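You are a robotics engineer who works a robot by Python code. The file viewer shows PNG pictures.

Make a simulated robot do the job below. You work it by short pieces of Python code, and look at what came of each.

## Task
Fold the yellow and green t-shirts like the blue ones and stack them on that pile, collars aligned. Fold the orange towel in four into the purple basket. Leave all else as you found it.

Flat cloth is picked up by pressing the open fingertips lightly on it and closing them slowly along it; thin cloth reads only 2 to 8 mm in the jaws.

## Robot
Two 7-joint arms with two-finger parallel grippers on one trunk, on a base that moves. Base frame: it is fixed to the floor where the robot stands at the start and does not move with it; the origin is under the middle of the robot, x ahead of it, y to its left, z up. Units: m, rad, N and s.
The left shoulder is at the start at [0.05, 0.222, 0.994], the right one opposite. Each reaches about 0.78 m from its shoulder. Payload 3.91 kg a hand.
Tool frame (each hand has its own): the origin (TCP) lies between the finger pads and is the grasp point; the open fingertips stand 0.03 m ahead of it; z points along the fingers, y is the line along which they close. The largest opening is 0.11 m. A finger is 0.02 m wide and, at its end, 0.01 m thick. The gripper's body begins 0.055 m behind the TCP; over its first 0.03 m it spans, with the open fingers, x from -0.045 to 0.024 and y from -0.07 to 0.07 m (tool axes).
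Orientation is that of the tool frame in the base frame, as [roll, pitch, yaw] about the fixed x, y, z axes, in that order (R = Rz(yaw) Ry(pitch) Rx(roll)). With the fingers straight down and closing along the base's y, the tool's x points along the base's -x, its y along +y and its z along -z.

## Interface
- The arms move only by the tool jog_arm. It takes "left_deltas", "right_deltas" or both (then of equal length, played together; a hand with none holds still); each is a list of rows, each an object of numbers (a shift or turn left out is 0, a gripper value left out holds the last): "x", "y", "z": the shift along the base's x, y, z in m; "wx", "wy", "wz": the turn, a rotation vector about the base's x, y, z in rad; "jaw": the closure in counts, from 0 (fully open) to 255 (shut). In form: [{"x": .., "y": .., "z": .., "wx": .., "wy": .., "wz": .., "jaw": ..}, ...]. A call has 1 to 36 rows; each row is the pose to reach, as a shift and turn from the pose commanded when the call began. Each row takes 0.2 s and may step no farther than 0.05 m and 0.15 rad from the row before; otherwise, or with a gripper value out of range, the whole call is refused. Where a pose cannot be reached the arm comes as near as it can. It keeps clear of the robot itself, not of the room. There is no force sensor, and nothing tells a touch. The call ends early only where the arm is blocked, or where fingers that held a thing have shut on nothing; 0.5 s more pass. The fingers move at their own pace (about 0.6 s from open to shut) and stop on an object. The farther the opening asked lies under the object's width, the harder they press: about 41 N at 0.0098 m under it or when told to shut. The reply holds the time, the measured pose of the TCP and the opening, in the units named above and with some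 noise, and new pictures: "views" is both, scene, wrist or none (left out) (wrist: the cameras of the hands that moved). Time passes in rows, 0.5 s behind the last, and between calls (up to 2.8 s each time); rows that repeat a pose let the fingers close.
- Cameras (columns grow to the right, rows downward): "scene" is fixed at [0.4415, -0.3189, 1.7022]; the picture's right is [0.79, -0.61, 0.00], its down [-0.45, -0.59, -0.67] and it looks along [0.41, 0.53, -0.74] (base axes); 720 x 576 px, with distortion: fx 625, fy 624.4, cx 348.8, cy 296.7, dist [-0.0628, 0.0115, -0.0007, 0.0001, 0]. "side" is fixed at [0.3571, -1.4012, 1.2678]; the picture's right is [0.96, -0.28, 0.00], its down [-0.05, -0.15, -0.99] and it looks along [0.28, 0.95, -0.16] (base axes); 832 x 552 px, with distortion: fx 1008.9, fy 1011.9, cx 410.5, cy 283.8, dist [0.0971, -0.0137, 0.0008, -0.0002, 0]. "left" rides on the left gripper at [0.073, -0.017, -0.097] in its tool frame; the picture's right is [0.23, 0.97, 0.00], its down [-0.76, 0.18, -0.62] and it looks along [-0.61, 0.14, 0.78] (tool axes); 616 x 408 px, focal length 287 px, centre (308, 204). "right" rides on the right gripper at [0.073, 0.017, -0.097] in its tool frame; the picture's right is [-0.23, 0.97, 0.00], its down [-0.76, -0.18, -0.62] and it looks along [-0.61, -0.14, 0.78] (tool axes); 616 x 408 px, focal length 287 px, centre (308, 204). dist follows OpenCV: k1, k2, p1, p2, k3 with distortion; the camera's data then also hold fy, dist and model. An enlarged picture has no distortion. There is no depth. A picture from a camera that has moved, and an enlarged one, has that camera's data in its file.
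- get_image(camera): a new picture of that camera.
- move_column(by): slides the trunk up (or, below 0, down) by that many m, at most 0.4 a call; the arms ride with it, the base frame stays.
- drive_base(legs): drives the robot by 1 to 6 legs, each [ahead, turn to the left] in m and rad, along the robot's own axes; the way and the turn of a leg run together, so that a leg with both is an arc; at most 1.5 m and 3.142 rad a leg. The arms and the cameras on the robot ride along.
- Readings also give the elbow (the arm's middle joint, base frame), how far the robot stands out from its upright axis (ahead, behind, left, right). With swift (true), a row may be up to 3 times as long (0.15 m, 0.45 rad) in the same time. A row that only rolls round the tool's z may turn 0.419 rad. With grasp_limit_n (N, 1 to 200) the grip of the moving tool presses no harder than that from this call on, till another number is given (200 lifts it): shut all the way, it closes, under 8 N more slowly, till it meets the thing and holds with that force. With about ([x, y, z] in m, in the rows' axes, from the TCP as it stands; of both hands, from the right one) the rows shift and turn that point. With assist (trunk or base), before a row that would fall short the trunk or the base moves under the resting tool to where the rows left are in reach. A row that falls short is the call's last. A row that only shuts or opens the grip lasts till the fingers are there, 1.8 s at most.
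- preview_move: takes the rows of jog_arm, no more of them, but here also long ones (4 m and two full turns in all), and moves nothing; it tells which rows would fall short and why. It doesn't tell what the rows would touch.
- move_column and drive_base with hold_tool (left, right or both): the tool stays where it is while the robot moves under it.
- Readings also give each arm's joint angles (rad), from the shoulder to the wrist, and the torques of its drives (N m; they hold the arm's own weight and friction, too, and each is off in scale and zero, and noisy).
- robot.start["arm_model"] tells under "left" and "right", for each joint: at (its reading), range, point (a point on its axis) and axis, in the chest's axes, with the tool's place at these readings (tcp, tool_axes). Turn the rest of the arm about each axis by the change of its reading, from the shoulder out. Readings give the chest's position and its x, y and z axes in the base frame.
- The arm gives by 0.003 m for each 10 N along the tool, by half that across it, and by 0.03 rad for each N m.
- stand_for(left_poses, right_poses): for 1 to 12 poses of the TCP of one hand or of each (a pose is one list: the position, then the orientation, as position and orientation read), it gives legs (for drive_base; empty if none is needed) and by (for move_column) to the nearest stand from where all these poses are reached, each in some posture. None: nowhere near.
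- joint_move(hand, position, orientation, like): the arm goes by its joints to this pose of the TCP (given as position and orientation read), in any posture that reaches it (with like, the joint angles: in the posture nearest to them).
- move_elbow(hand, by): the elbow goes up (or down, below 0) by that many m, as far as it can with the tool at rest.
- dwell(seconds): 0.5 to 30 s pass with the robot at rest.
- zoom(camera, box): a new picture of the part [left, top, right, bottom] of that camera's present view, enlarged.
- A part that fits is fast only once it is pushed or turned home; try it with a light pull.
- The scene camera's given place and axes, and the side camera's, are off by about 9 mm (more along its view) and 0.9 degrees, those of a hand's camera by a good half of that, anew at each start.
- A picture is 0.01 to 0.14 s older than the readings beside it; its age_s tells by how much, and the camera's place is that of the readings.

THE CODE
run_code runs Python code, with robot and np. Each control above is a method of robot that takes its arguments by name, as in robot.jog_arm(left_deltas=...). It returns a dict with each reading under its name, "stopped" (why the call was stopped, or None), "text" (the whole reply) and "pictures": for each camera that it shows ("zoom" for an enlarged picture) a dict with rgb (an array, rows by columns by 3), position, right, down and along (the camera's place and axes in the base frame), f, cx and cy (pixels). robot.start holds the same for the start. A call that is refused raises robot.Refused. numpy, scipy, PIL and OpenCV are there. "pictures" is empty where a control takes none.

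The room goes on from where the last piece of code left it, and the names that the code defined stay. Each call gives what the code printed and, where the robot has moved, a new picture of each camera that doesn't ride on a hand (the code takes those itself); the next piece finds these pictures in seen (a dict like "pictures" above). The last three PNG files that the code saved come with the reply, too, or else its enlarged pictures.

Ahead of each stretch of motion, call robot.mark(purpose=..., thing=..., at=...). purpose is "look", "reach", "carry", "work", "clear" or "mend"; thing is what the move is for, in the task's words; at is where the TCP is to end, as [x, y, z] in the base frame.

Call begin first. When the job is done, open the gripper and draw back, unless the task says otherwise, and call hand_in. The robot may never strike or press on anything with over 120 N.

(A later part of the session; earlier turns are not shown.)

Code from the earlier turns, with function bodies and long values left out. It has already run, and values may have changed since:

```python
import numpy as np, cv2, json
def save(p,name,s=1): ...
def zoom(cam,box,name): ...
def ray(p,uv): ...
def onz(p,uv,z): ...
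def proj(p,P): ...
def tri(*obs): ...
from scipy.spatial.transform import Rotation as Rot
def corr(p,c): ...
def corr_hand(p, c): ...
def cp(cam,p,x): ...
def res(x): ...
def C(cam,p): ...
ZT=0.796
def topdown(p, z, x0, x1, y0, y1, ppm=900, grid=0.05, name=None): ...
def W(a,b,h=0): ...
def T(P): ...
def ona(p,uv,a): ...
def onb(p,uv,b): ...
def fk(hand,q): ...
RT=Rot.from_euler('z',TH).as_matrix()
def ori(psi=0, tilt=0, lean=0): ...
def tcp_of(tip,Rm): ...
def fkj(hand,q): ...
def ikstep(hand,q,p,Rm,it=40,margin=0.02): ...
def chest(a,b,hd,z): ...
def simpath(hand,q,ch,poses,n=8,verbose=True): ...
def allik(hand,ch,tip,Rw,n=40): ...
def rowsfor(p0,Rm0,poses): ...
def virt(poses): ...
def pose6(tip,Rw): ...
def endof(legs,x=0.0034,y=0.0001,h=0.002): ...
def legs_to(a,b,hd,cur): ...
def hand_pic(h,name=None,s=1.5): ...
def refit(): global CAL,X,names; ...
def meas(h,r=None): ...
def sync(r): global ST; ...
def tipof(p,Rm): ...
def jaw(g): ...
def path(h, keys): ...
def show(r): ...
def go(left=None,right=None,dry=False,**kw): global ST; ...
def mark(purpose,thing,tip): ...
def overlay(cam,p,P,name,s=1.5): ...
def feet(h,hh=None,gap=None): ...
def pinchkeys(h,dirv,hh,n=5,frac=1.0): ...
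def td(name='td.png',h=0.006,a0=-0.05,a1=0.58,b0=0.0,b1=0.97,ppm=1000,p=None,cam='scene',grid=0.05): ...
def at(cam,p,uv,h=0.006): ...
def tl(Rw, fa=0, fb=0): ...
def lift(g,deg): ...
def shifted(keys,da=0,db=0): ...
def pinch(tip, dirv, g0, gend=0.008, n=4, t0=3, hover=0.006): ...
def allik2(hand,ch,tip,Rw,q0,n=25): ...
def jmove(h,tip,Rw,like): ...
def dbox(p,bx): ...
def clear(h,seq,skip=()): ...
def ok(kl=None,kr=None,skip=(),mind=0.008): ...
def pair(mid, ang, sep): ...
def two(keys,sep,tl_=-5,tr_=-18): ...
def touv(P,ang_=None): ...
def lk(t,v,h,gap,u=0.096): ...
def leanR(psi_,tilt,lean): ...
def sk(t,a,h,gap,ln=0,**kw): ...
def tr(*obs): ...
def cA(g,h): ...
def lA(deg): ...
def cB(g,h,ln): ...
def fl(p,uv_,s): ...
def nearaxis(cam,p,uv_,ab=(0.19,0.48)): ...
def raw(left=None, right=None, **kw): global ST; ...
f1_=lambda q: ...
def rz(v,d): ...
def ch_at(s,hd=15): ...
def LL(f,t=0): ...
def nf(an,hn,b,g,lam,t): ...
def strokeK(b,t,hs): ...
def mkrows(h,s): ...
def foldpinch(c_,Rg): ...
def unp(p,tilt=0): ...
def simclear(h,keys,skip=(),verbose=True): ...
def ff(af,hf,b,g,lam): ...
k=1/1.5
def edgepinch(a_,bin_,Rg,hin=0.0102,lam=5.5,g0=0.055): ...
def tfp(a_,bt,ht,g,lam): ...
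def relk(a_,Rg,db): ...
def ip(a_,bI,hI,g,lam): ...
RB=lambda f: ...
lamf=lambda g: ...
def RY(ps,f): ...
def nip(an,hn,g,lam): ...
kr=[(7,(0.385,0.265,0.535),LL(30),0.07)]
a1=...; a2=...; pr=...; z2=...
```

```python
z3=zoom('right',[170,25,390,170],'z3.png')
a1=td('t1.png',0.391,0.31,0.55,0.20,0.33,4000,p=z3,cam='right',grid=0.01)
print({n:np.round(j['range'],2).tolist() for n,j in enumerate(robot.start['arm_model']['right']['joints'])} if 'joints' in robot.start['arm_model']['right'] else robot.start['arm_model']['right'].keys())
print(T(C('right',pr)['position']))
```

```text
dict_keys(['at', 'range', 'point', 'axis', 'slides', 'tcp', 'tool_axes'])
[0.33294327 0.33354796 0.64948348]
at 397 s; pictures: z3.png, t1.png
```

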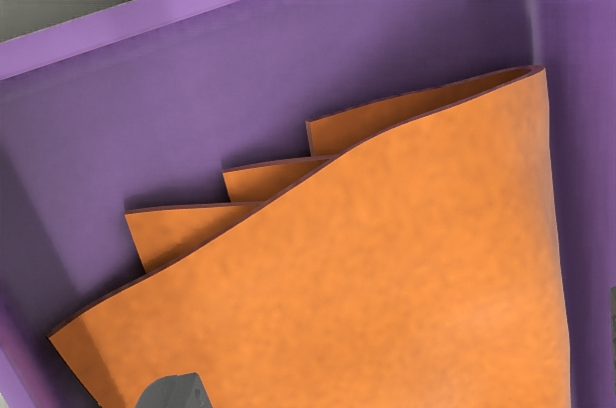

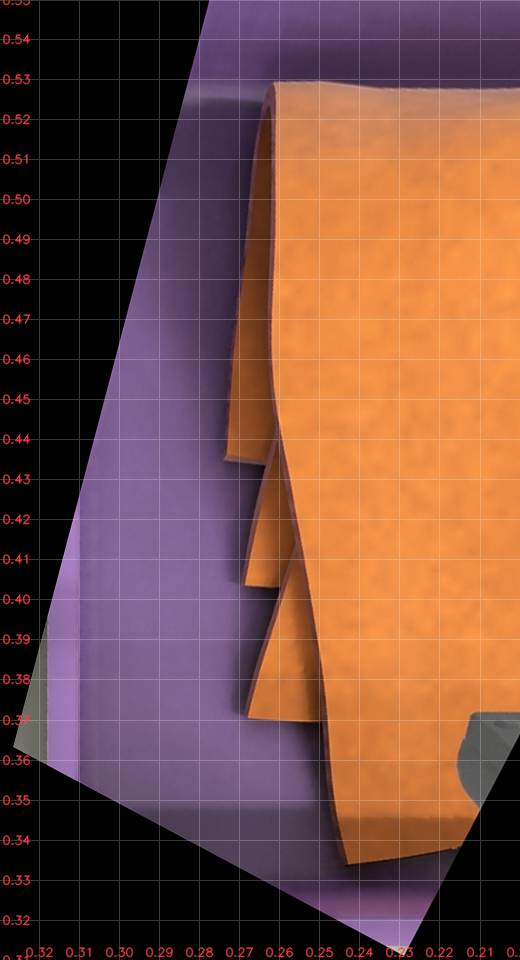

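```python
pr_hi=pr; z3_hi=z3
def tf(Pn,Pf,tilt=0):
    Pn=np.array(Pn,float);Pf=np.array(Pf,float); d=Pf-Pn; L=np.linalg.norm(d); y=d/L; g=L-0.01
    x=np.cross([0,0,1.],y); x/=np.linalg.norm(x); z=np.cross(x,y)
    M=np.column_stack([x,y,z]); M=M@Rot.from_euler('y',tilt,degrees=True).as_matrix()
    return Pf-y*g/2, RT@M, g
def rimclear(keys):
    s=np.linspace(0,1,80); rim=np.vstack([np.c_[0.318+0.221*s,np.full(80,bb),np.full(80,0.444)] for bb in(0.312,0.319)]+[np.c_[np.full(80,aa),0.044+0.275*s,np.full(80,0.444)] for aa in(0.318,0.325,0.532)])
    Wp=np.array([W(*q) for q in rim]); out=[]
    for p,Rm,g in path('right',keys):
        Q=(Wp-p)@Rm
        def db(lo,hi): return np.linalg.norm(np.maximum(np.maximum(np.array(lo)-Q,Q-np.array(hi)),0),axis=1).min()
        out.append((round(db([-0.045,-0.074,-0.12],[0.024,0.074,-0.055]),3),round(db([-0.011,-g/2-0.017,-0.055],[0.011,g/2+0.017,0.03]),3)))
    return out
m,Rg,g=tf((0.447,0.2735,0.389),(0.485,0.259,0.406),5)
print(m,g,(RT.T@Rg).round(2),(RT.T@LL(20)).round(2))
mh=m+np.array([-0.008,0.008,0.030])
kr=[(5,(0.44,0.272,0.475),None,0.045),(10,mh,Rg,g)]
kr[0]=(5,(0.44,0.272,0.475),tf((0.447,0.2735,0.389),(0.485,0.265,0.409),3)[1],0.045)
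print(rimclear(kr+[(13,m,Rg,g)])); simclear('right',kr+[(13,m,Rg,g)],skip=('basket',))
```

```text
[0.47031012 0.26460535 0.39942821] 0.03408230937689176 [[ 0.32  0.86  0.39]
 [ 0.94 -0.33 -0.06]
 [ 0.08  0.39 -0.92]] [[-0.    0.94  0.34]
 [ 1.    0.   -0.  ]
 [-0.    0.34 -0.94]]
[(np.float64(0.118), np.float64(0.061)), (np.float64(0.104), np.float64(0.051)), (np.float64(0.092), np.float64(0.041)), (np.float64(0.081), np.float64(0.032)), (np.float64(0.071), np.float64(0.025)), (np.float64(0.063), np.float64(0.021)), (np.float64(0.056), np.float64(0.019)), (np.float64(0.05), np.float64(0.018)), (np.float64(0.043), np.float64(0.017)), (np.float64(0.036), np.float64(0.016)), (np.float64(0.026), np.float64(0.017)), (np.float64(0.016), np.float64(0.019)), (np.float64(0.007), np.float64(0.022))]
5 [0.44  0.272 0.475] elb [0.154 0.071 0.603] er 0.0003 q [ 2.28  0.48 -1.98  1.17 -1.39  1.51 -0.48]
10 [0.462 0.273 0.429] elb [0.171 0.088 0.581] er 0.0001 q [ 2.17  0.44 -2.    1.05 -1.37  1.48 -0.41]
13 [0.47  0.265 0.399] elb [0.177 0.079 0.569] er 0.0002 q [ 2.13  0.48 -2.02  1.1  -1.39  1.42 -0.39]
{}
at 397 s; pictures: none, as the robot has not moved
```

```python
m,Rg,g=tf((0.447,0.2735,0.3895),(0.485,0.259,0.406),8)
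mh=m+np.array([-0.010,0.006,0.036])
kr=[(9,mh,Rg,g)]
print([tuple(map(float,x)) for x in rimclear(kr+[(13,m,Rg,g)])])
if ok(None,kr,skip=('basket',)):
    mark('mend','orange towel',mh); r=go(None,kr)
    pr=hand_pic('right','r.png')
    z3=zoom('right',[130,20,430,220],'z3.png')
    a1=td('t1.png',0.391,0.31,0.55,0.20,0.33,4000,p=pr,cam='right',grid=0.01)
```

```text
[(0.119, 0.061), (0.106, 0.053), (0.094, 0.044), (0.083, 0.035), (0.073, 0.028), (0.064, 0.023), (0.056, 0.021), (0.049, 0.02), (0.043, 0.02), (0.034, 0.02), (0.025, 0.022), (0.017, 0.024), (0.009, 0.026)]
t 399.1 stopped None
left tip [0.0203 0.6785 0.1507] cmd [0.02 0.68 0.15] gap 0.066 elb [-0.23  0.85  0.44] q [ 1.81  1.4  -2.11  2.41  1.27 -1.24  0.75] tq [3.65, -3.36, 6.08, 0.44, -0.04, 0.11, 0.02]
right tip [0.4596 0.2696 0.4351] cmd [0.4603 0.2706 0.4356] gap 0.0337 elb [0.17 0.07 0.58] q [ 2.17  0.49 -1.97  1.1  -1.37  1.46 -0.4 ] tq [15.55, -1.11, 4.0, -1.12, -0.29, -0.24, 0.27]
chest [-0.196  0.324  0.432]
at 399 s; pictures: scene, side, r.png, z3.png, t1.png
```

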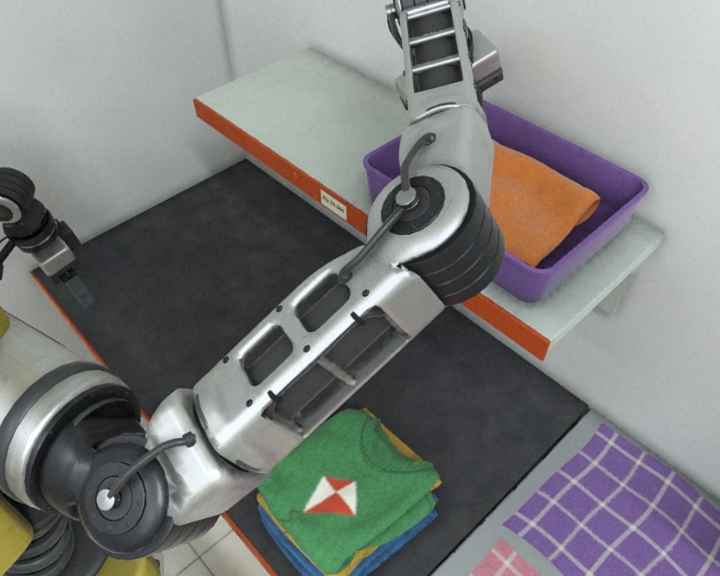

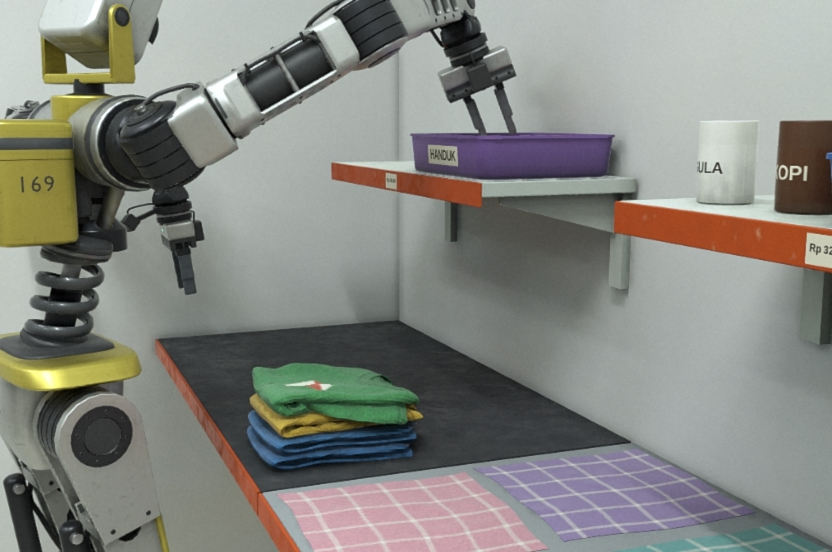

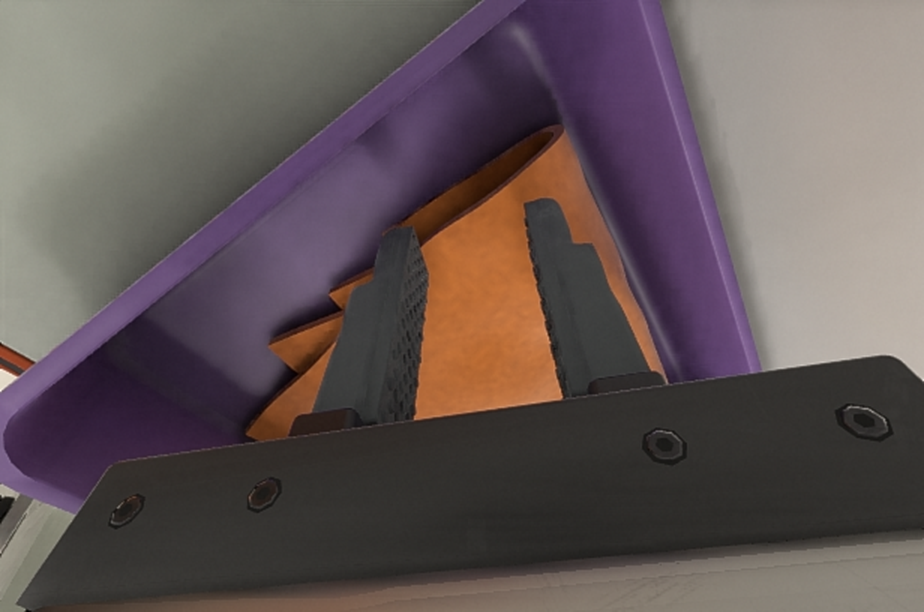

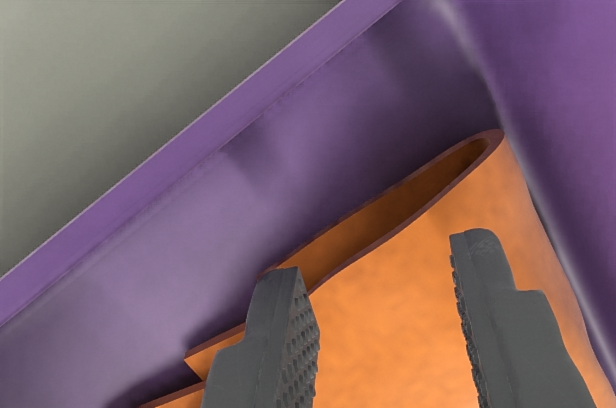

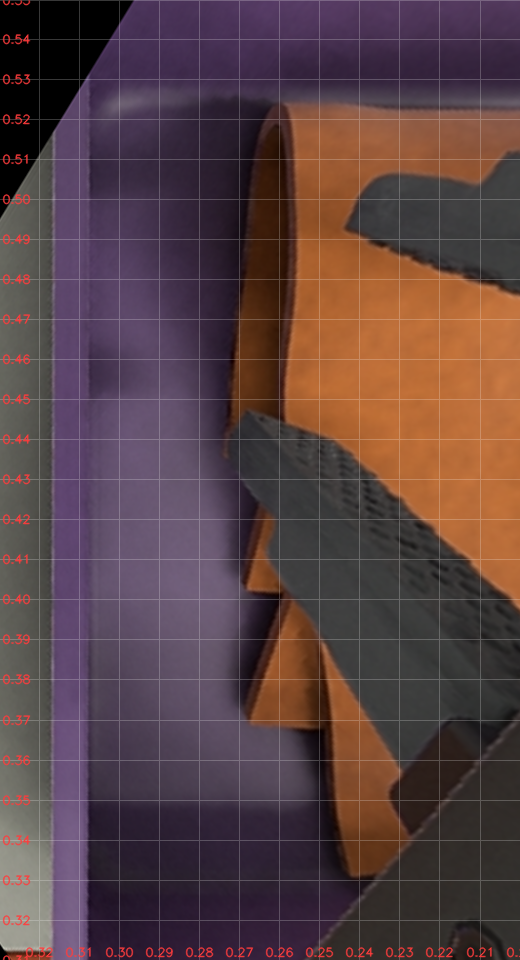

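```python
print('L2',tr(('right',z3_hi,(125,212)),('right',pr,np.array((268,346))*k)))
print('L3',tr(('right',z3_hi,(223,172)),('right',z3,(184,359))))
print('L1',tr(('right',z3_hi,(48,338)),('right',pr,np.array((246,434))*k)))
print('L4',tr(('right',z3_hi,(306,122)),('right',z3,(256,279))))
print('spine',tr(('right',z3_hi,(544,68)),('right',z3,(503,132))))
print(T(C('right',pr)['position']))
def edge_on(pa,uva,pb,uvbs):
    # height at which a point of picture a falls on the polyline of picture b
    best=None
    for hh in np.arange(0.383,0.43,0.0005):
        P=onz(C('right',pa),uva,ZT+hh); q=proj(C('right',pb),P[None])[0]
        U=np.array(uvbs,float); d=min(np.linalg.norm(q-(U[i]+np.clip((q-U[i])@(U[i+1]-U[i])/((U[i+1]-U[i])@(U[i+1]-U[i])),0,1)*(U[i+1]-U[i]))) for i in range(len(U)-1))
        if best is None or d<best[0]: best=(round(d,2),T(P).round(4))
    return best
L4b=[(262,273),(330,229),(400,183),(450,150)]; L1b=[(312,292),(345,265),(385,240),(430,205),(470,172),(497,145)]
for uv in [(340,112),(400,96)]: print('L4 edge',edge_on(z3_hi,uv,z3,L4b))
for uv in [(350,148),(400,123),(450,104),(500,85)]: print('L1 edge',edge_on(z3_hi,uv,z3,L1b))
```

```text
L2 (array([0.371, 0.269, 0.394]), [0.0005, 0.0005])
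L3 (array([0.403, 0.269, 0.394]), [0.0003, 0.0003])
L1 (array([0.334, 0.244, 0.395]), [0.0002, 0.0002])
L4 (array([0.435, 0.273, 0.391]), [0.0002, 0.0002])
spine (array([0.517, 0.266, 0.408]), [0.0001, 0.0001])
[0.44286953 0.3306939  0.56354522]
L4 edge (np.float64(0.07), array([0.4466, 0.2732, 0.393 ]))
L4 edge (np.float64(0.02), array([0.4676, 0.2717, 0.3955]))
L1 edge (np.float64(6.22), array([0.4455, 0.2628, 0.3965]))
L1 edge (np.float64(0.09), array([0.4531, 0.2705, 0.4195]))
L1 edge (np.float64(0.01), array([0.4668, 0.2722, 0.427 ]))
L1 edge (np.float64(0.04), array([0.4844, 0.2721, 0.428 ]))
at 399 s; pictures: none, as the robot has not moved
```

```python
def K(t,Pn,Pf,tilt=6):
    m,Rg,g=tf(Pn,Pf,tilt); return (t,m,Rg,g)
kr=[K(3,(0.440,0.284,0.399),(0.484,0.266,0.415),7),K(5,(0.442,0.2755,0.3935),(0.486,0.266,0.4085)),K(7,(0.442,0.2755,0.3893),(0.486,0.266,0.4060))]
print([(k_[1].round(4),round(k_[3],4)) for k_ in kr]); print([tuple(map(float,x)) for x in rimclear(kr)])
if ok(None,kr,skip=('basket',)):
    mark('mend','orange towel',kr[-1][1]); r=go(None,kr)
    pr=hand_pic('right','r.png')
    z3=zoom('right',[170,60,430,233],'z3.png')
```

```text
[(array([0.4664, 0.2732, 0.4086]), np.float64(0.0402)), (array([0.4686, 0.2697, 0.4026]), np.float64(0.0374)), (array([0.4686, 0.2698, 0.3994]), np.float64(0.038))]
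[(0.034, 0.017), (0.026, 0.016), (0.022, 0.015), (0.02, 0.021), (0.019, 0.026), (0.016, 0.026), (0.013, 0.026)]
t 400.8 stopped None
left tip [0.02   0.6787 0.1507] cmd [0.02 0.68 0.15] gap 0.066 elb [-0.23  0.85  0.44] q [ 1.81  1.4  -2.11  2.41  1.27 -1.24  0.75] tq [3.53, -3.31, 6.08, 0.47, -0.04, 0.14, 0.03]
right tip [0.4677 0.2694 0.4012] cmd [0.4686 0.2698 0.3994] gap 0.0377 elb [0.18 0.07 0.56] q [ 2.1   0.52 -1.95  1.09 -1.37  1.42 -0.56] tq [13.15, -0.15, 3.31, -0.2, -0.08, -0.24, 0.29]
chest [-0.197  0.324  0.433]
at 401 s; pictures: scene, side, r.png, z3.png
```

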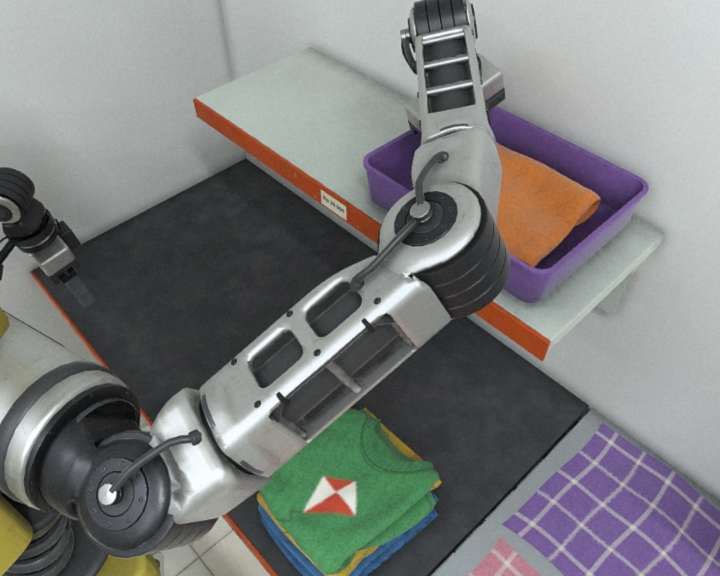

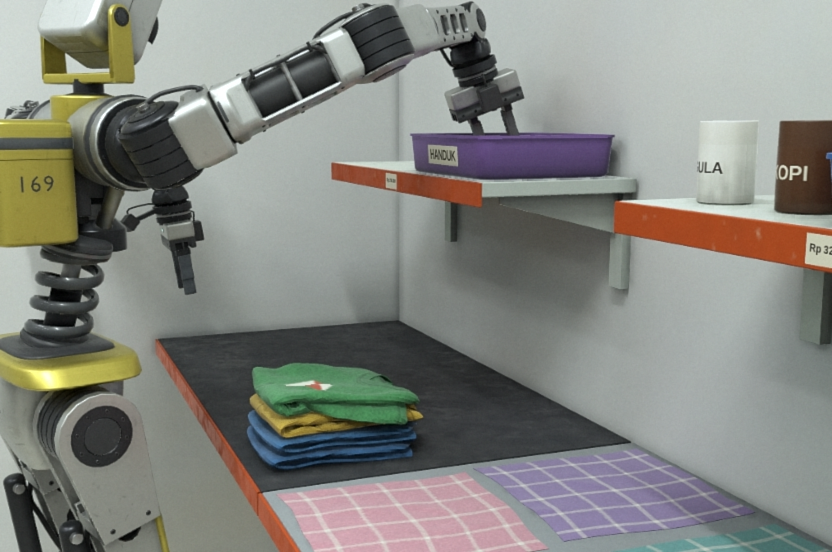

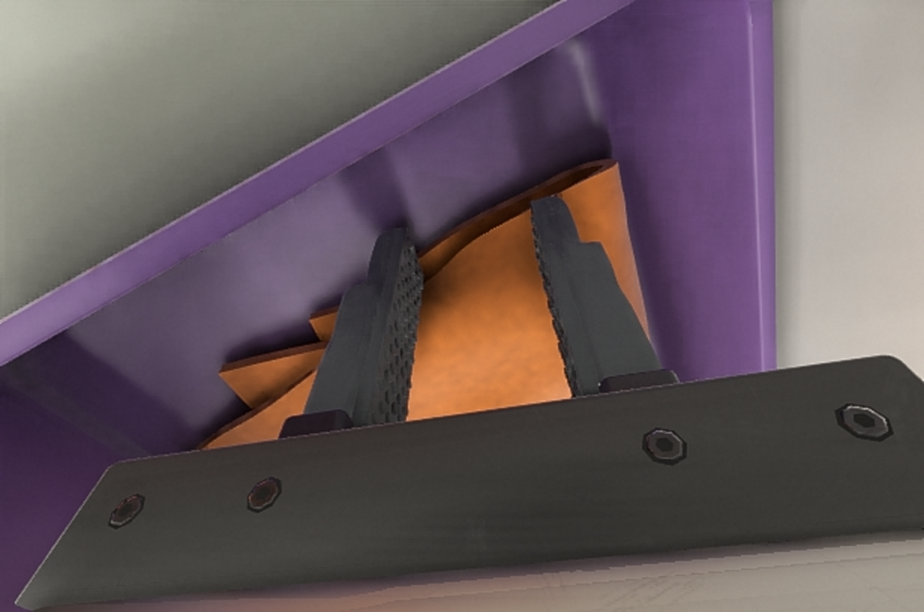

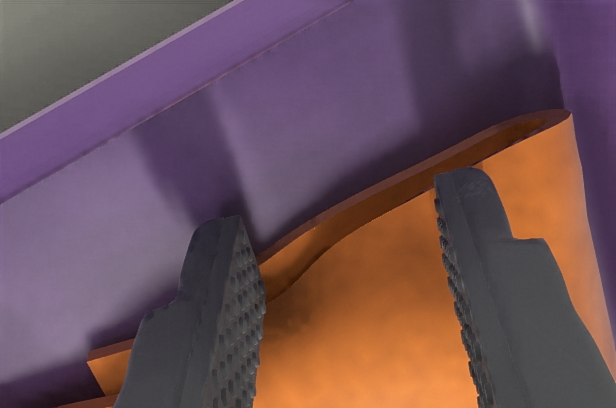

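```python
def spread(Pn0,Pn1,Pf0,Pf1,n,tilt=6):
    Pn0,Pn1,Pf0,Pf1=map(np.array,(Pn0,Pn1,Pf0,Pf1)); ks=[]
    f=lambda s: tf(Pn0+(Pn1-Pn0)*s,Pf0+(Pf1-Pf0)*s,tilt)
    for i in range(1,n+2):
        m,Rg,_=f(min(1,i/n)); g=f(np.clip((i-0.7)/n,0,1))[2]; ks.append((i,m,Rg,g))
    return ks
kr=spread((0.442,0.2755,0.3893),(0.393,0.2790,0.3895),(0.486,0.266,0.4060),(0.487,0.265,0.4065),7)
print([round(k_[3],4) for k_ in kr]); print([tuple(map(float,x)) for x in rimclear(kr)])
if ok(None,kr,skip=('basket',)):
    mark('mend','orange towel',kr[-1][1]); r=go(None,kr)
    pr=hand_pic('right','r.png')
    z2=zoom('scene',[350,85,660,333],'z2.png')
    a1=td('t1.png',0.395,0.31,0.55,0.10,0.33,3000,p=pr,cam='right',grid=0.02)
```

```text
[np.float64(0.04), np.float64(0.0468), np.float64(0.0537), np.float64(0.0606), np.float64(0.0676), np.float64(0.0746), np.float64(0.0816), np.float64(0.0865)]
[(0.018, 0.027), (0.021, 0.027), (0.024, 0.027), (0.026, 0.027), (0.028, 0.026), (0.029, 0.026), (0.03, 0.026), (0.03, 0.025)]
t 402.6 stopped None
left tip [0.02   0.6786 0.1505] cmd [0.02 0.68 0.15] gap 0.066 elb [-0.23  0.85  0.44] q [ 1.81  1.4  -2.11  2.41  1.27 -1.24  0.75] tq [4.02, -2.72, 6.38, 0.65, 0.01, 0.09, 0.03]
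right tip [0.4441 0.2702 0.4003] cmd [0.4449 0.2713 0.3989] gap 0.086 elb [0.18 0.08 0.56] q [ 2.09  0.49 -1.93  0.98 -1.21  1.54 -0.7 ] tq [13.08, -1.36, 3.29, -0.09, 0.29, -0.18, 0.15]
chest [-0.197  0.324  0.432]
at 403 s; pictures: scene, side, r.png, z2.png, t1.png
```

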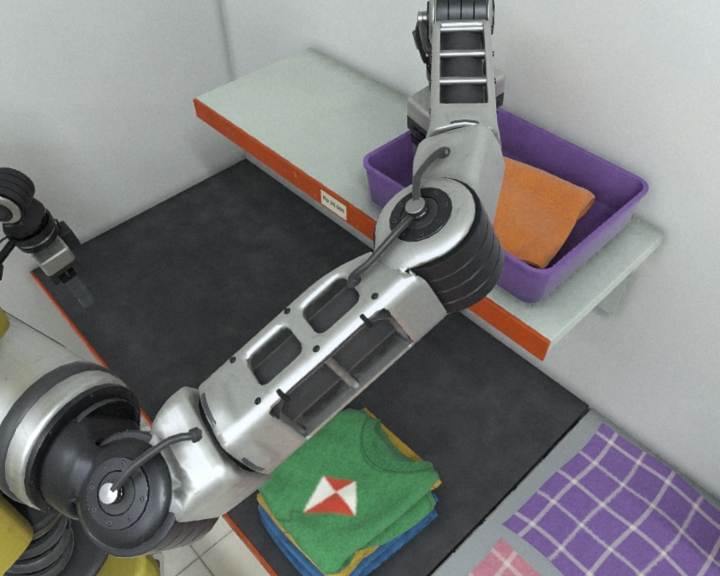

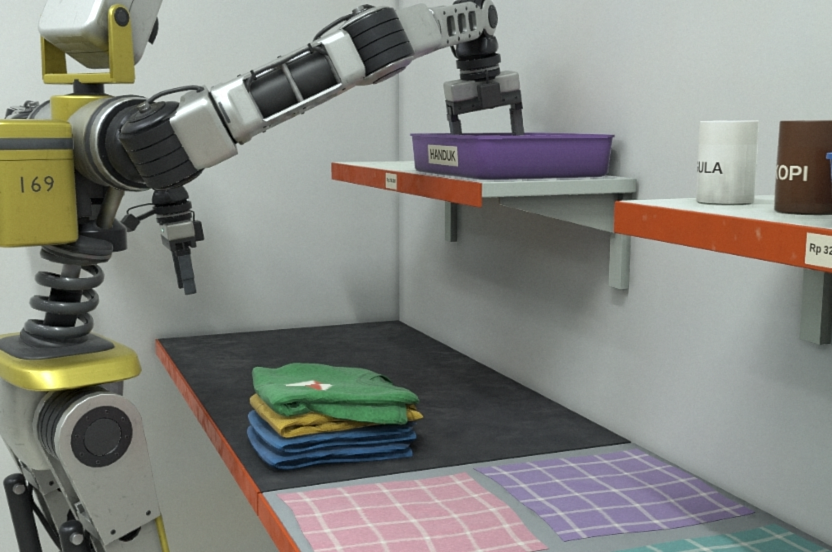

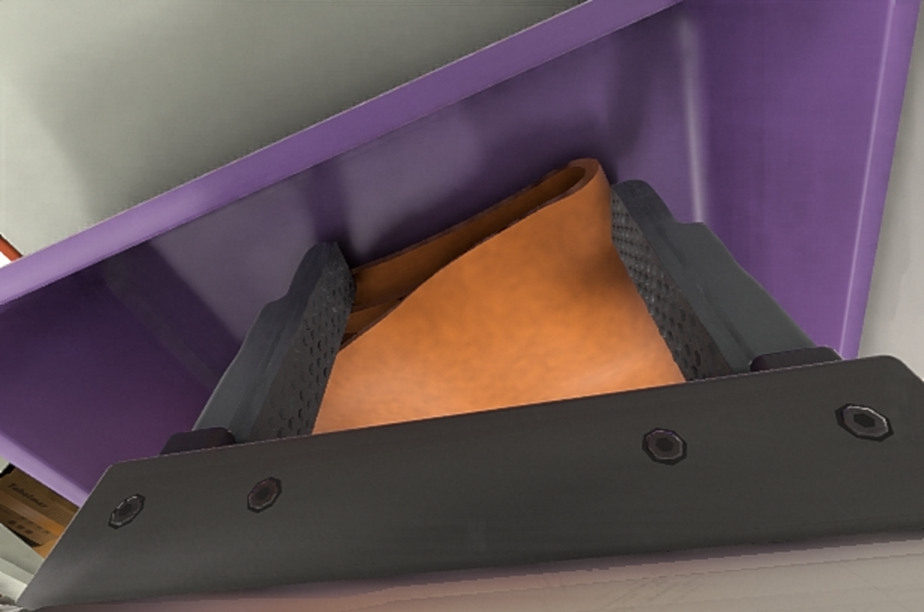

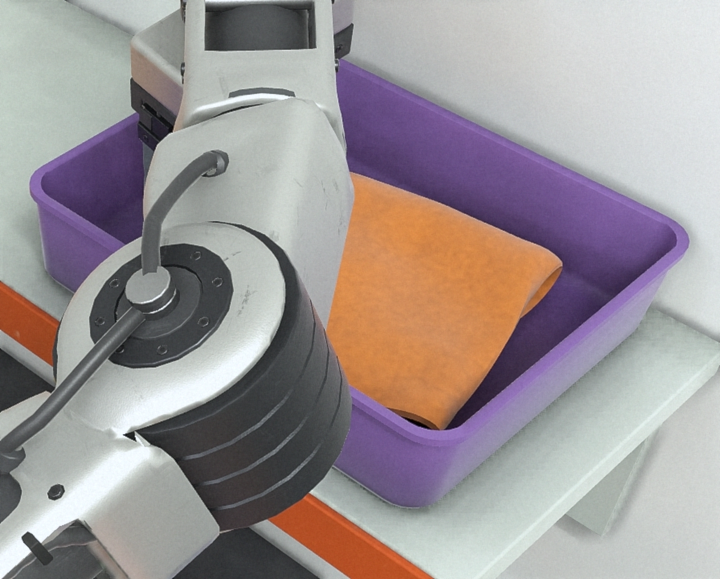

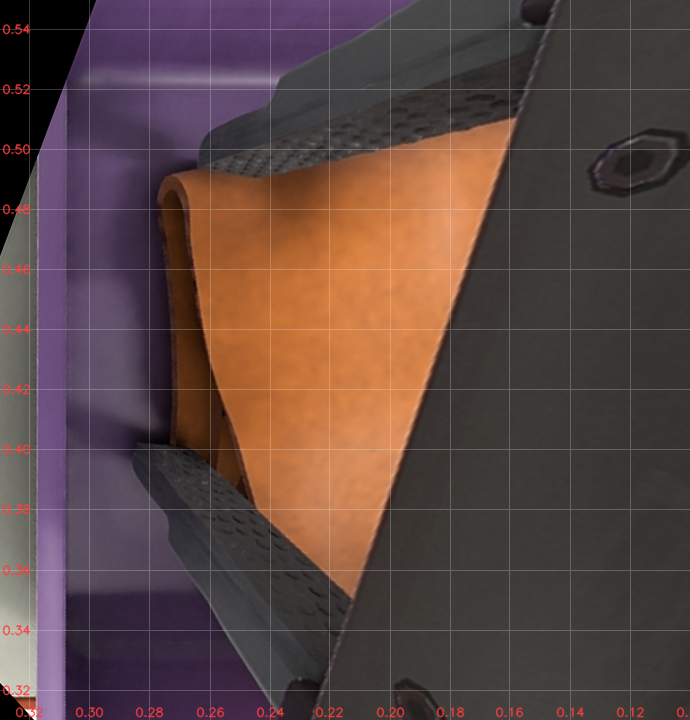

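```python
kr=[K(2,(0.393,0.2795,0.402),(0.490,0.265,0.420),6),K(4,(0.388,0.279,0.428),(0.478,0.266,0.447),6),K(8,(0.375,0.276,0.455),(0.440,0.266,0.472),6)]
print([tuple(map(float,x)) for x in rimclear(kr)])
if ok(None,kr,skip=('basket',)):
    mark('mend','orange towel',kr[-1][1]); r=go(None,kr)
    pr=hand_pic('right','r.png')
    z2=zoom('scene',[350,85,660,333],'z2.png')
    a1=td('t1.png',0.395,0.31,0.55,0.04,0.33,3000,p=pr,cam='right',grid=0.02)
```

```text
[(0.035, 0.025), (0.042, 0.024), (0.051, 0.023), (0.06, 0.022), (0.066, 0.022), (0.072, 0.022), (0.077, 0.024), (0.08, 0.026)]
t 404.7 stopped None
left tip [0.0204 0.6786 0.1506] cmd [0.02 0.68 0.15] gap 0.066 elb [-0.23  0.85  0.44] q [ 1.82  1.4  -2.11  2.41  1.28 -1.24  0.75] tq [3.74, -3.14, 6.12, 0.57, -0.04, 0.11, 0.03]
right tip [0.4117 0.2689 0.465 ] cmd [0.4123 0.2703 0.4648] gap 0.0581 elb [0.16 0.06 0.59] q [ 2.23  0.53 -1.9   1.11 -1.22  1.61 -0.61] tq [14.01, -0.73, 4.38, -0.47, -0.16, -0.39, 0.26]
chest [-0.196  0.325  0.432]
at 405 s; pictures: scene, side, r.png, z2.png, t1.png
```

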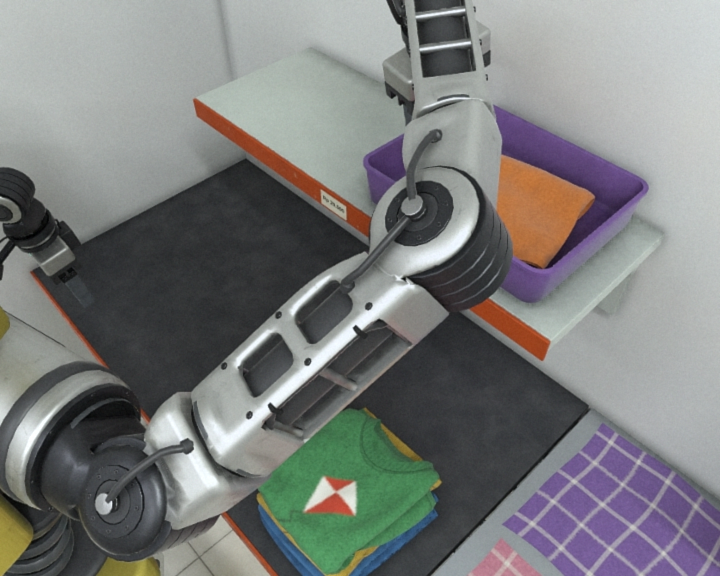

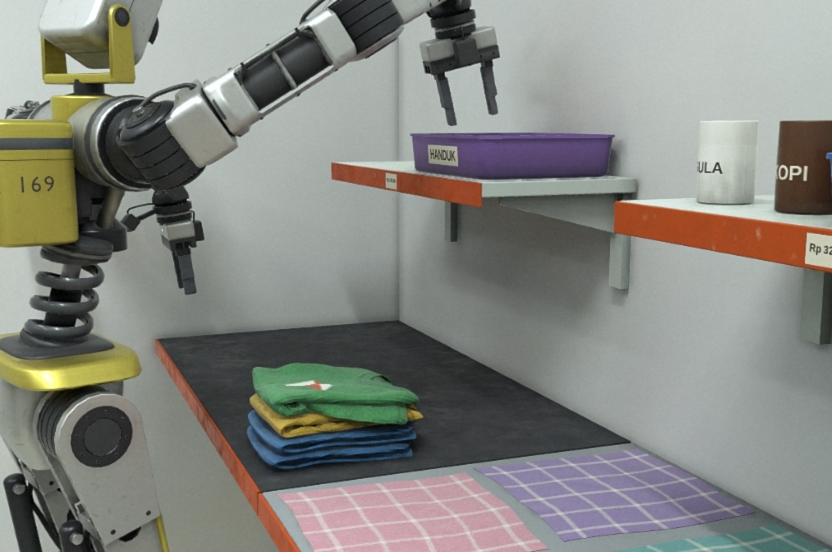

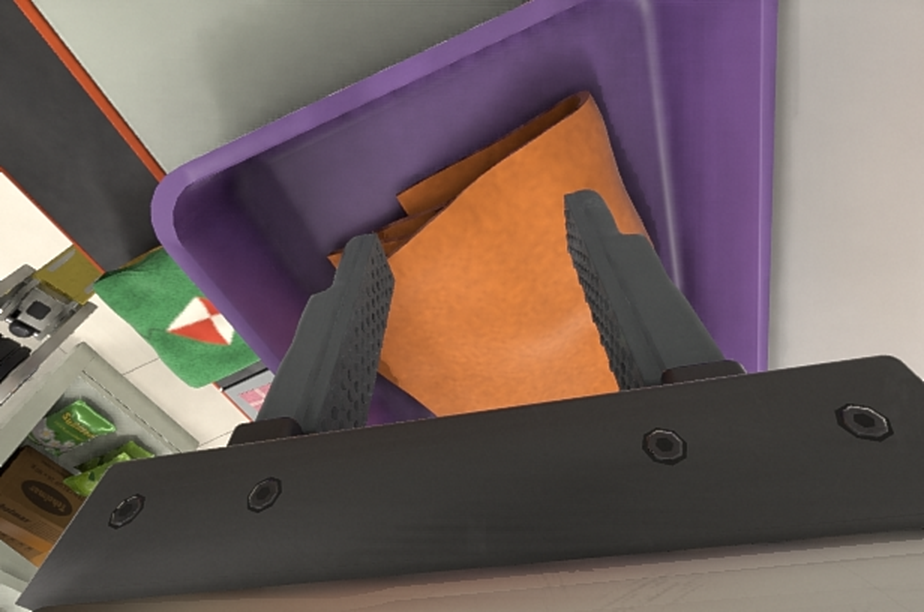

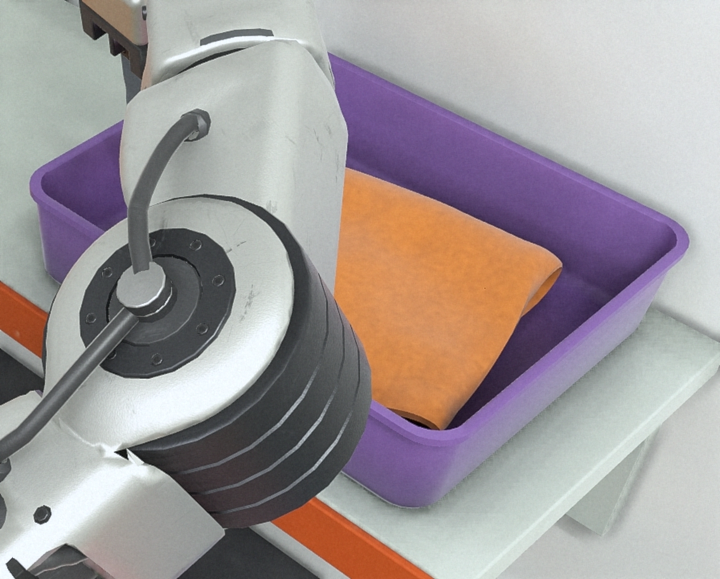

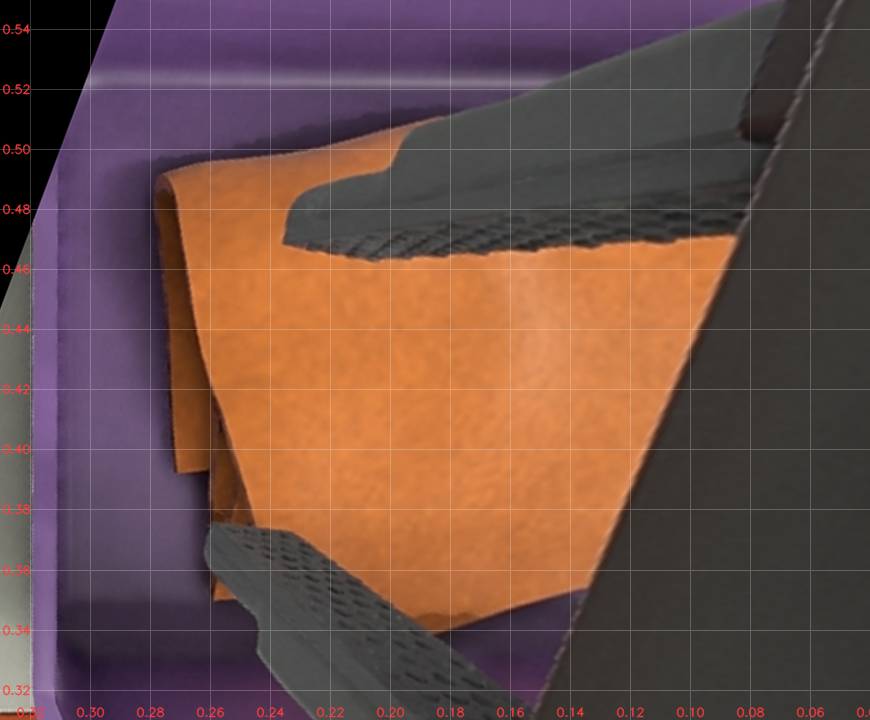

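```python
Pn0=(0.399,0.2745,0.3893); Pf0=(0.434,0.255,0.4022)
k1=[K(4,(0.397,0.277,0.412),(0.433,0.256,0.425),7),K(6,(0.399,0.2745,0.3945),(0.434,0.255,0.4075),7),K(8,Pn0,Pf0,7)]
k2=[(t+8,m,Rg,g) for t,m,Rg,g in spread(Pn0,(0.383,0.2745,0.3895),Pf0,(0.474,0.259,0.4030),8,7)]
kr=k1+k2
print([round(k_[3],4) for k_ in kr]); print([tuple(map(float,x)) for x in rimclear(kr)])
if ok(None,kr,skip=('basket',)) and min(min(x) for x in rimclear(kr))>0.006:
    mark('mend','orange towel',kr[-1][1]); r=go(None,kr)
    pr=hand_pic('right','r.png')
    z2=zoom('scene',[350,85,660,333],'z2.png')
    a1=td('t1.png',0.395,0.31,0.55,0.10,0.33,3000,p=pr,cam='right',grid=0.02)
```

```text
[np.float64(0.0337), np.float64(0.0321), np.float64(0.0321), np.float64(0.0338), np.float64(0.0397), np.float64(0.0458), np.float64(0.0522), np.float64(0.0587), np.float64(0.0652), np.float64(0.0719), np.float64(0.0786), np.float64(0.0833)]
[(0.066, 0.023), (0.053, 0.022), (0.041, 0.021), (0.03, 0.02), (0.02, 0.022), (0.012, 0.022), (0.009, 0.022), (0.007, 0.022), (0.009, 0.025), (0.012, 0.027), (0.014, 0.028), (0.016, 0.029), (0.018, 0.03), (0.021, 0.03), (0.023, 0.031), (0.026, 0.031), (0.026, 0.031)]
t 408.2 stopped None
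left tip [0.0201 0.6786 0.1506] cmd [0.02 0.68 0.15] gap 0.066 elb [-0.23  0.85  0.44] q [ 1.81  1.4  -2.11  2.41  1.27 -1.24  0.75] tq [3.84, -2.96, 6.17, 0.61, -0.04, 0.12, 0.03]
right tip [0.4326 0.2649 0.3986] cmd [0.4334 0.2659 0.397 ] gap 0.0833 elb [0.18 0.06 0.56] q [ 2.09  0.53 -1.92  1.03 -1.19  1.56 -0.66] tq [12.83, -1.03, 3.5, -0.38, -0.08, -0.24, 0.13]
chest [-0.197  0.324  0.433]
at 408 s; pictures: scene, side, r.png, z2.png, t1.png
```

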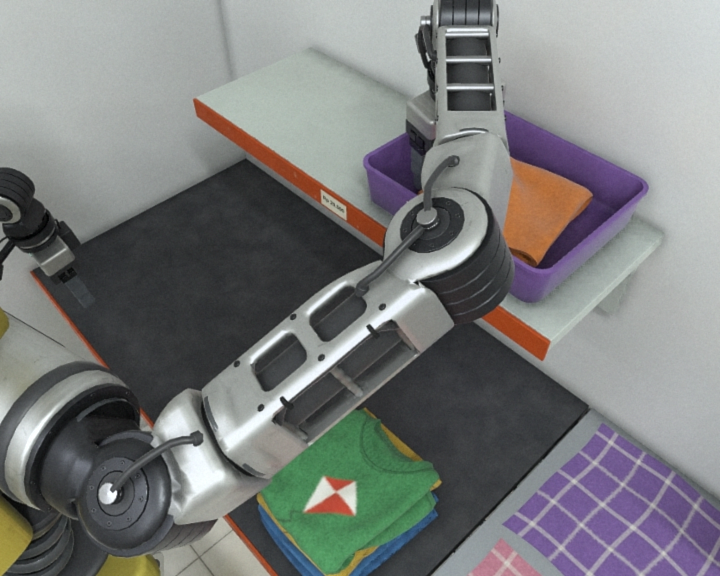

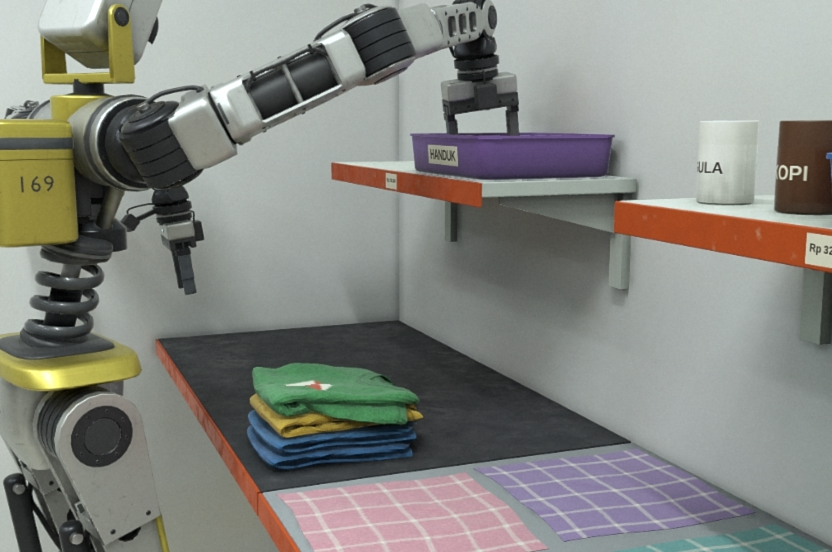

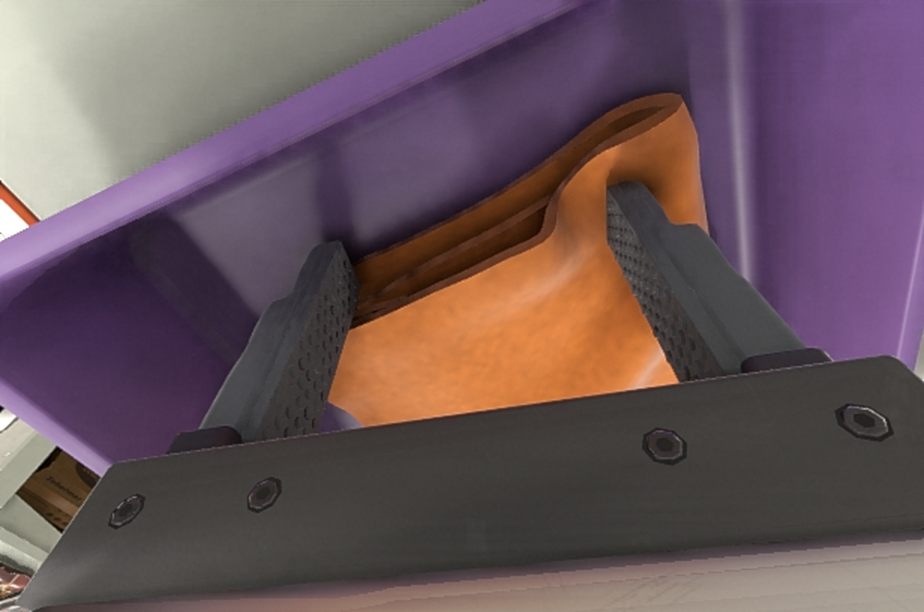

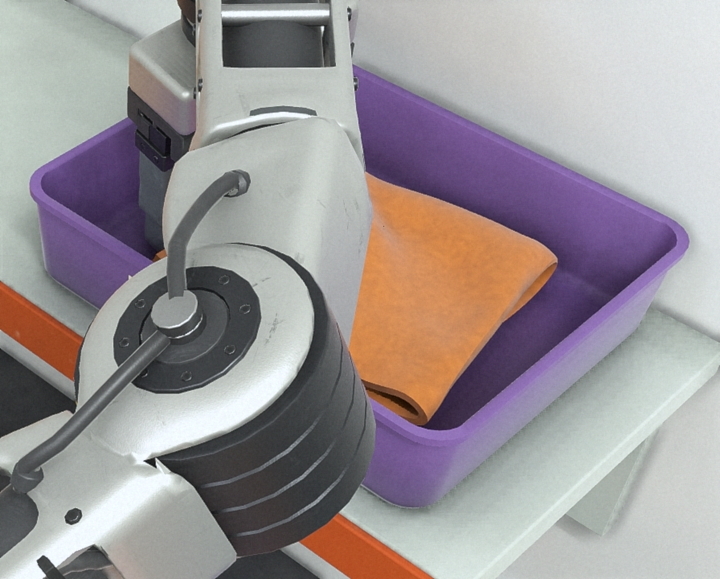

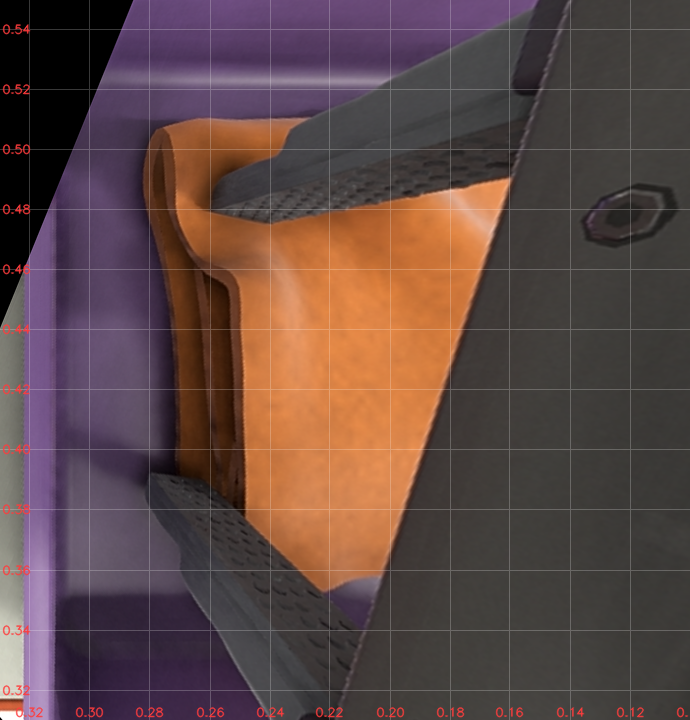

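```python
kr=[K(2,(0.383,0.2755,0.402),(0.474,0.259,0.417),7),K(4,(0.380,0.276,0.432),(0.471,0.260,0.450),6),(10,(0.380,0.265,0.535),LL(28),0.09)]
print([tuple(map(float,x)) for x in rimclear(kr)])
if ok(None,kr,skip=('basket',)):
    mark('clear','orange towel',kr[-1][1]); r=go(None,kr)
    pr=hand_pic('right','r.png')
    z3=zoom('right',[170,25,410,265],'z3.png')
    a1=td('t1.png',0.397,0.31,0.55,0.04,0.33,3000,p=pr,cam='right',grid=0.02)
```

```text
[(0.029, 0.03), (0.035, 0.028), (0.047, 0.026), (0.063, 0.025), (0.074, 0.025), (0.086, 0.03), (0.097, 0.038), (0.11, 0.043), (0.124, 0.051), (0.138, 0.062)]
t 410.7 stopped None
left tip [0.0204 0.6785 0.1506] cmd [0.02 0.68 0.15] gap 0.066 elb [-0.23  0.85  0.44] q [ 1.81  1.4  -2.12  2.41  1.27 -1.23  0.75] tq [3.96, -2.78, 6.04, 0.7, -0.08, 0.1, 0.04]
right tip [0.3798 0.2634 0.5351] cmd [0.38  0.265 0.535] gap 0.0894 elb [0.13 0.04 0.63] q [ 2.43  0.56 -1.91  1.32 -1.32  1.62 -0.61] tq [11.44, -1.44, 4.18, -1.53, -0.37, -0.43, 0.32]
chest [-0.196  0.324  0.433]
at 411 s; pictures: scene, side, r.png, z3.png, t1.png
```

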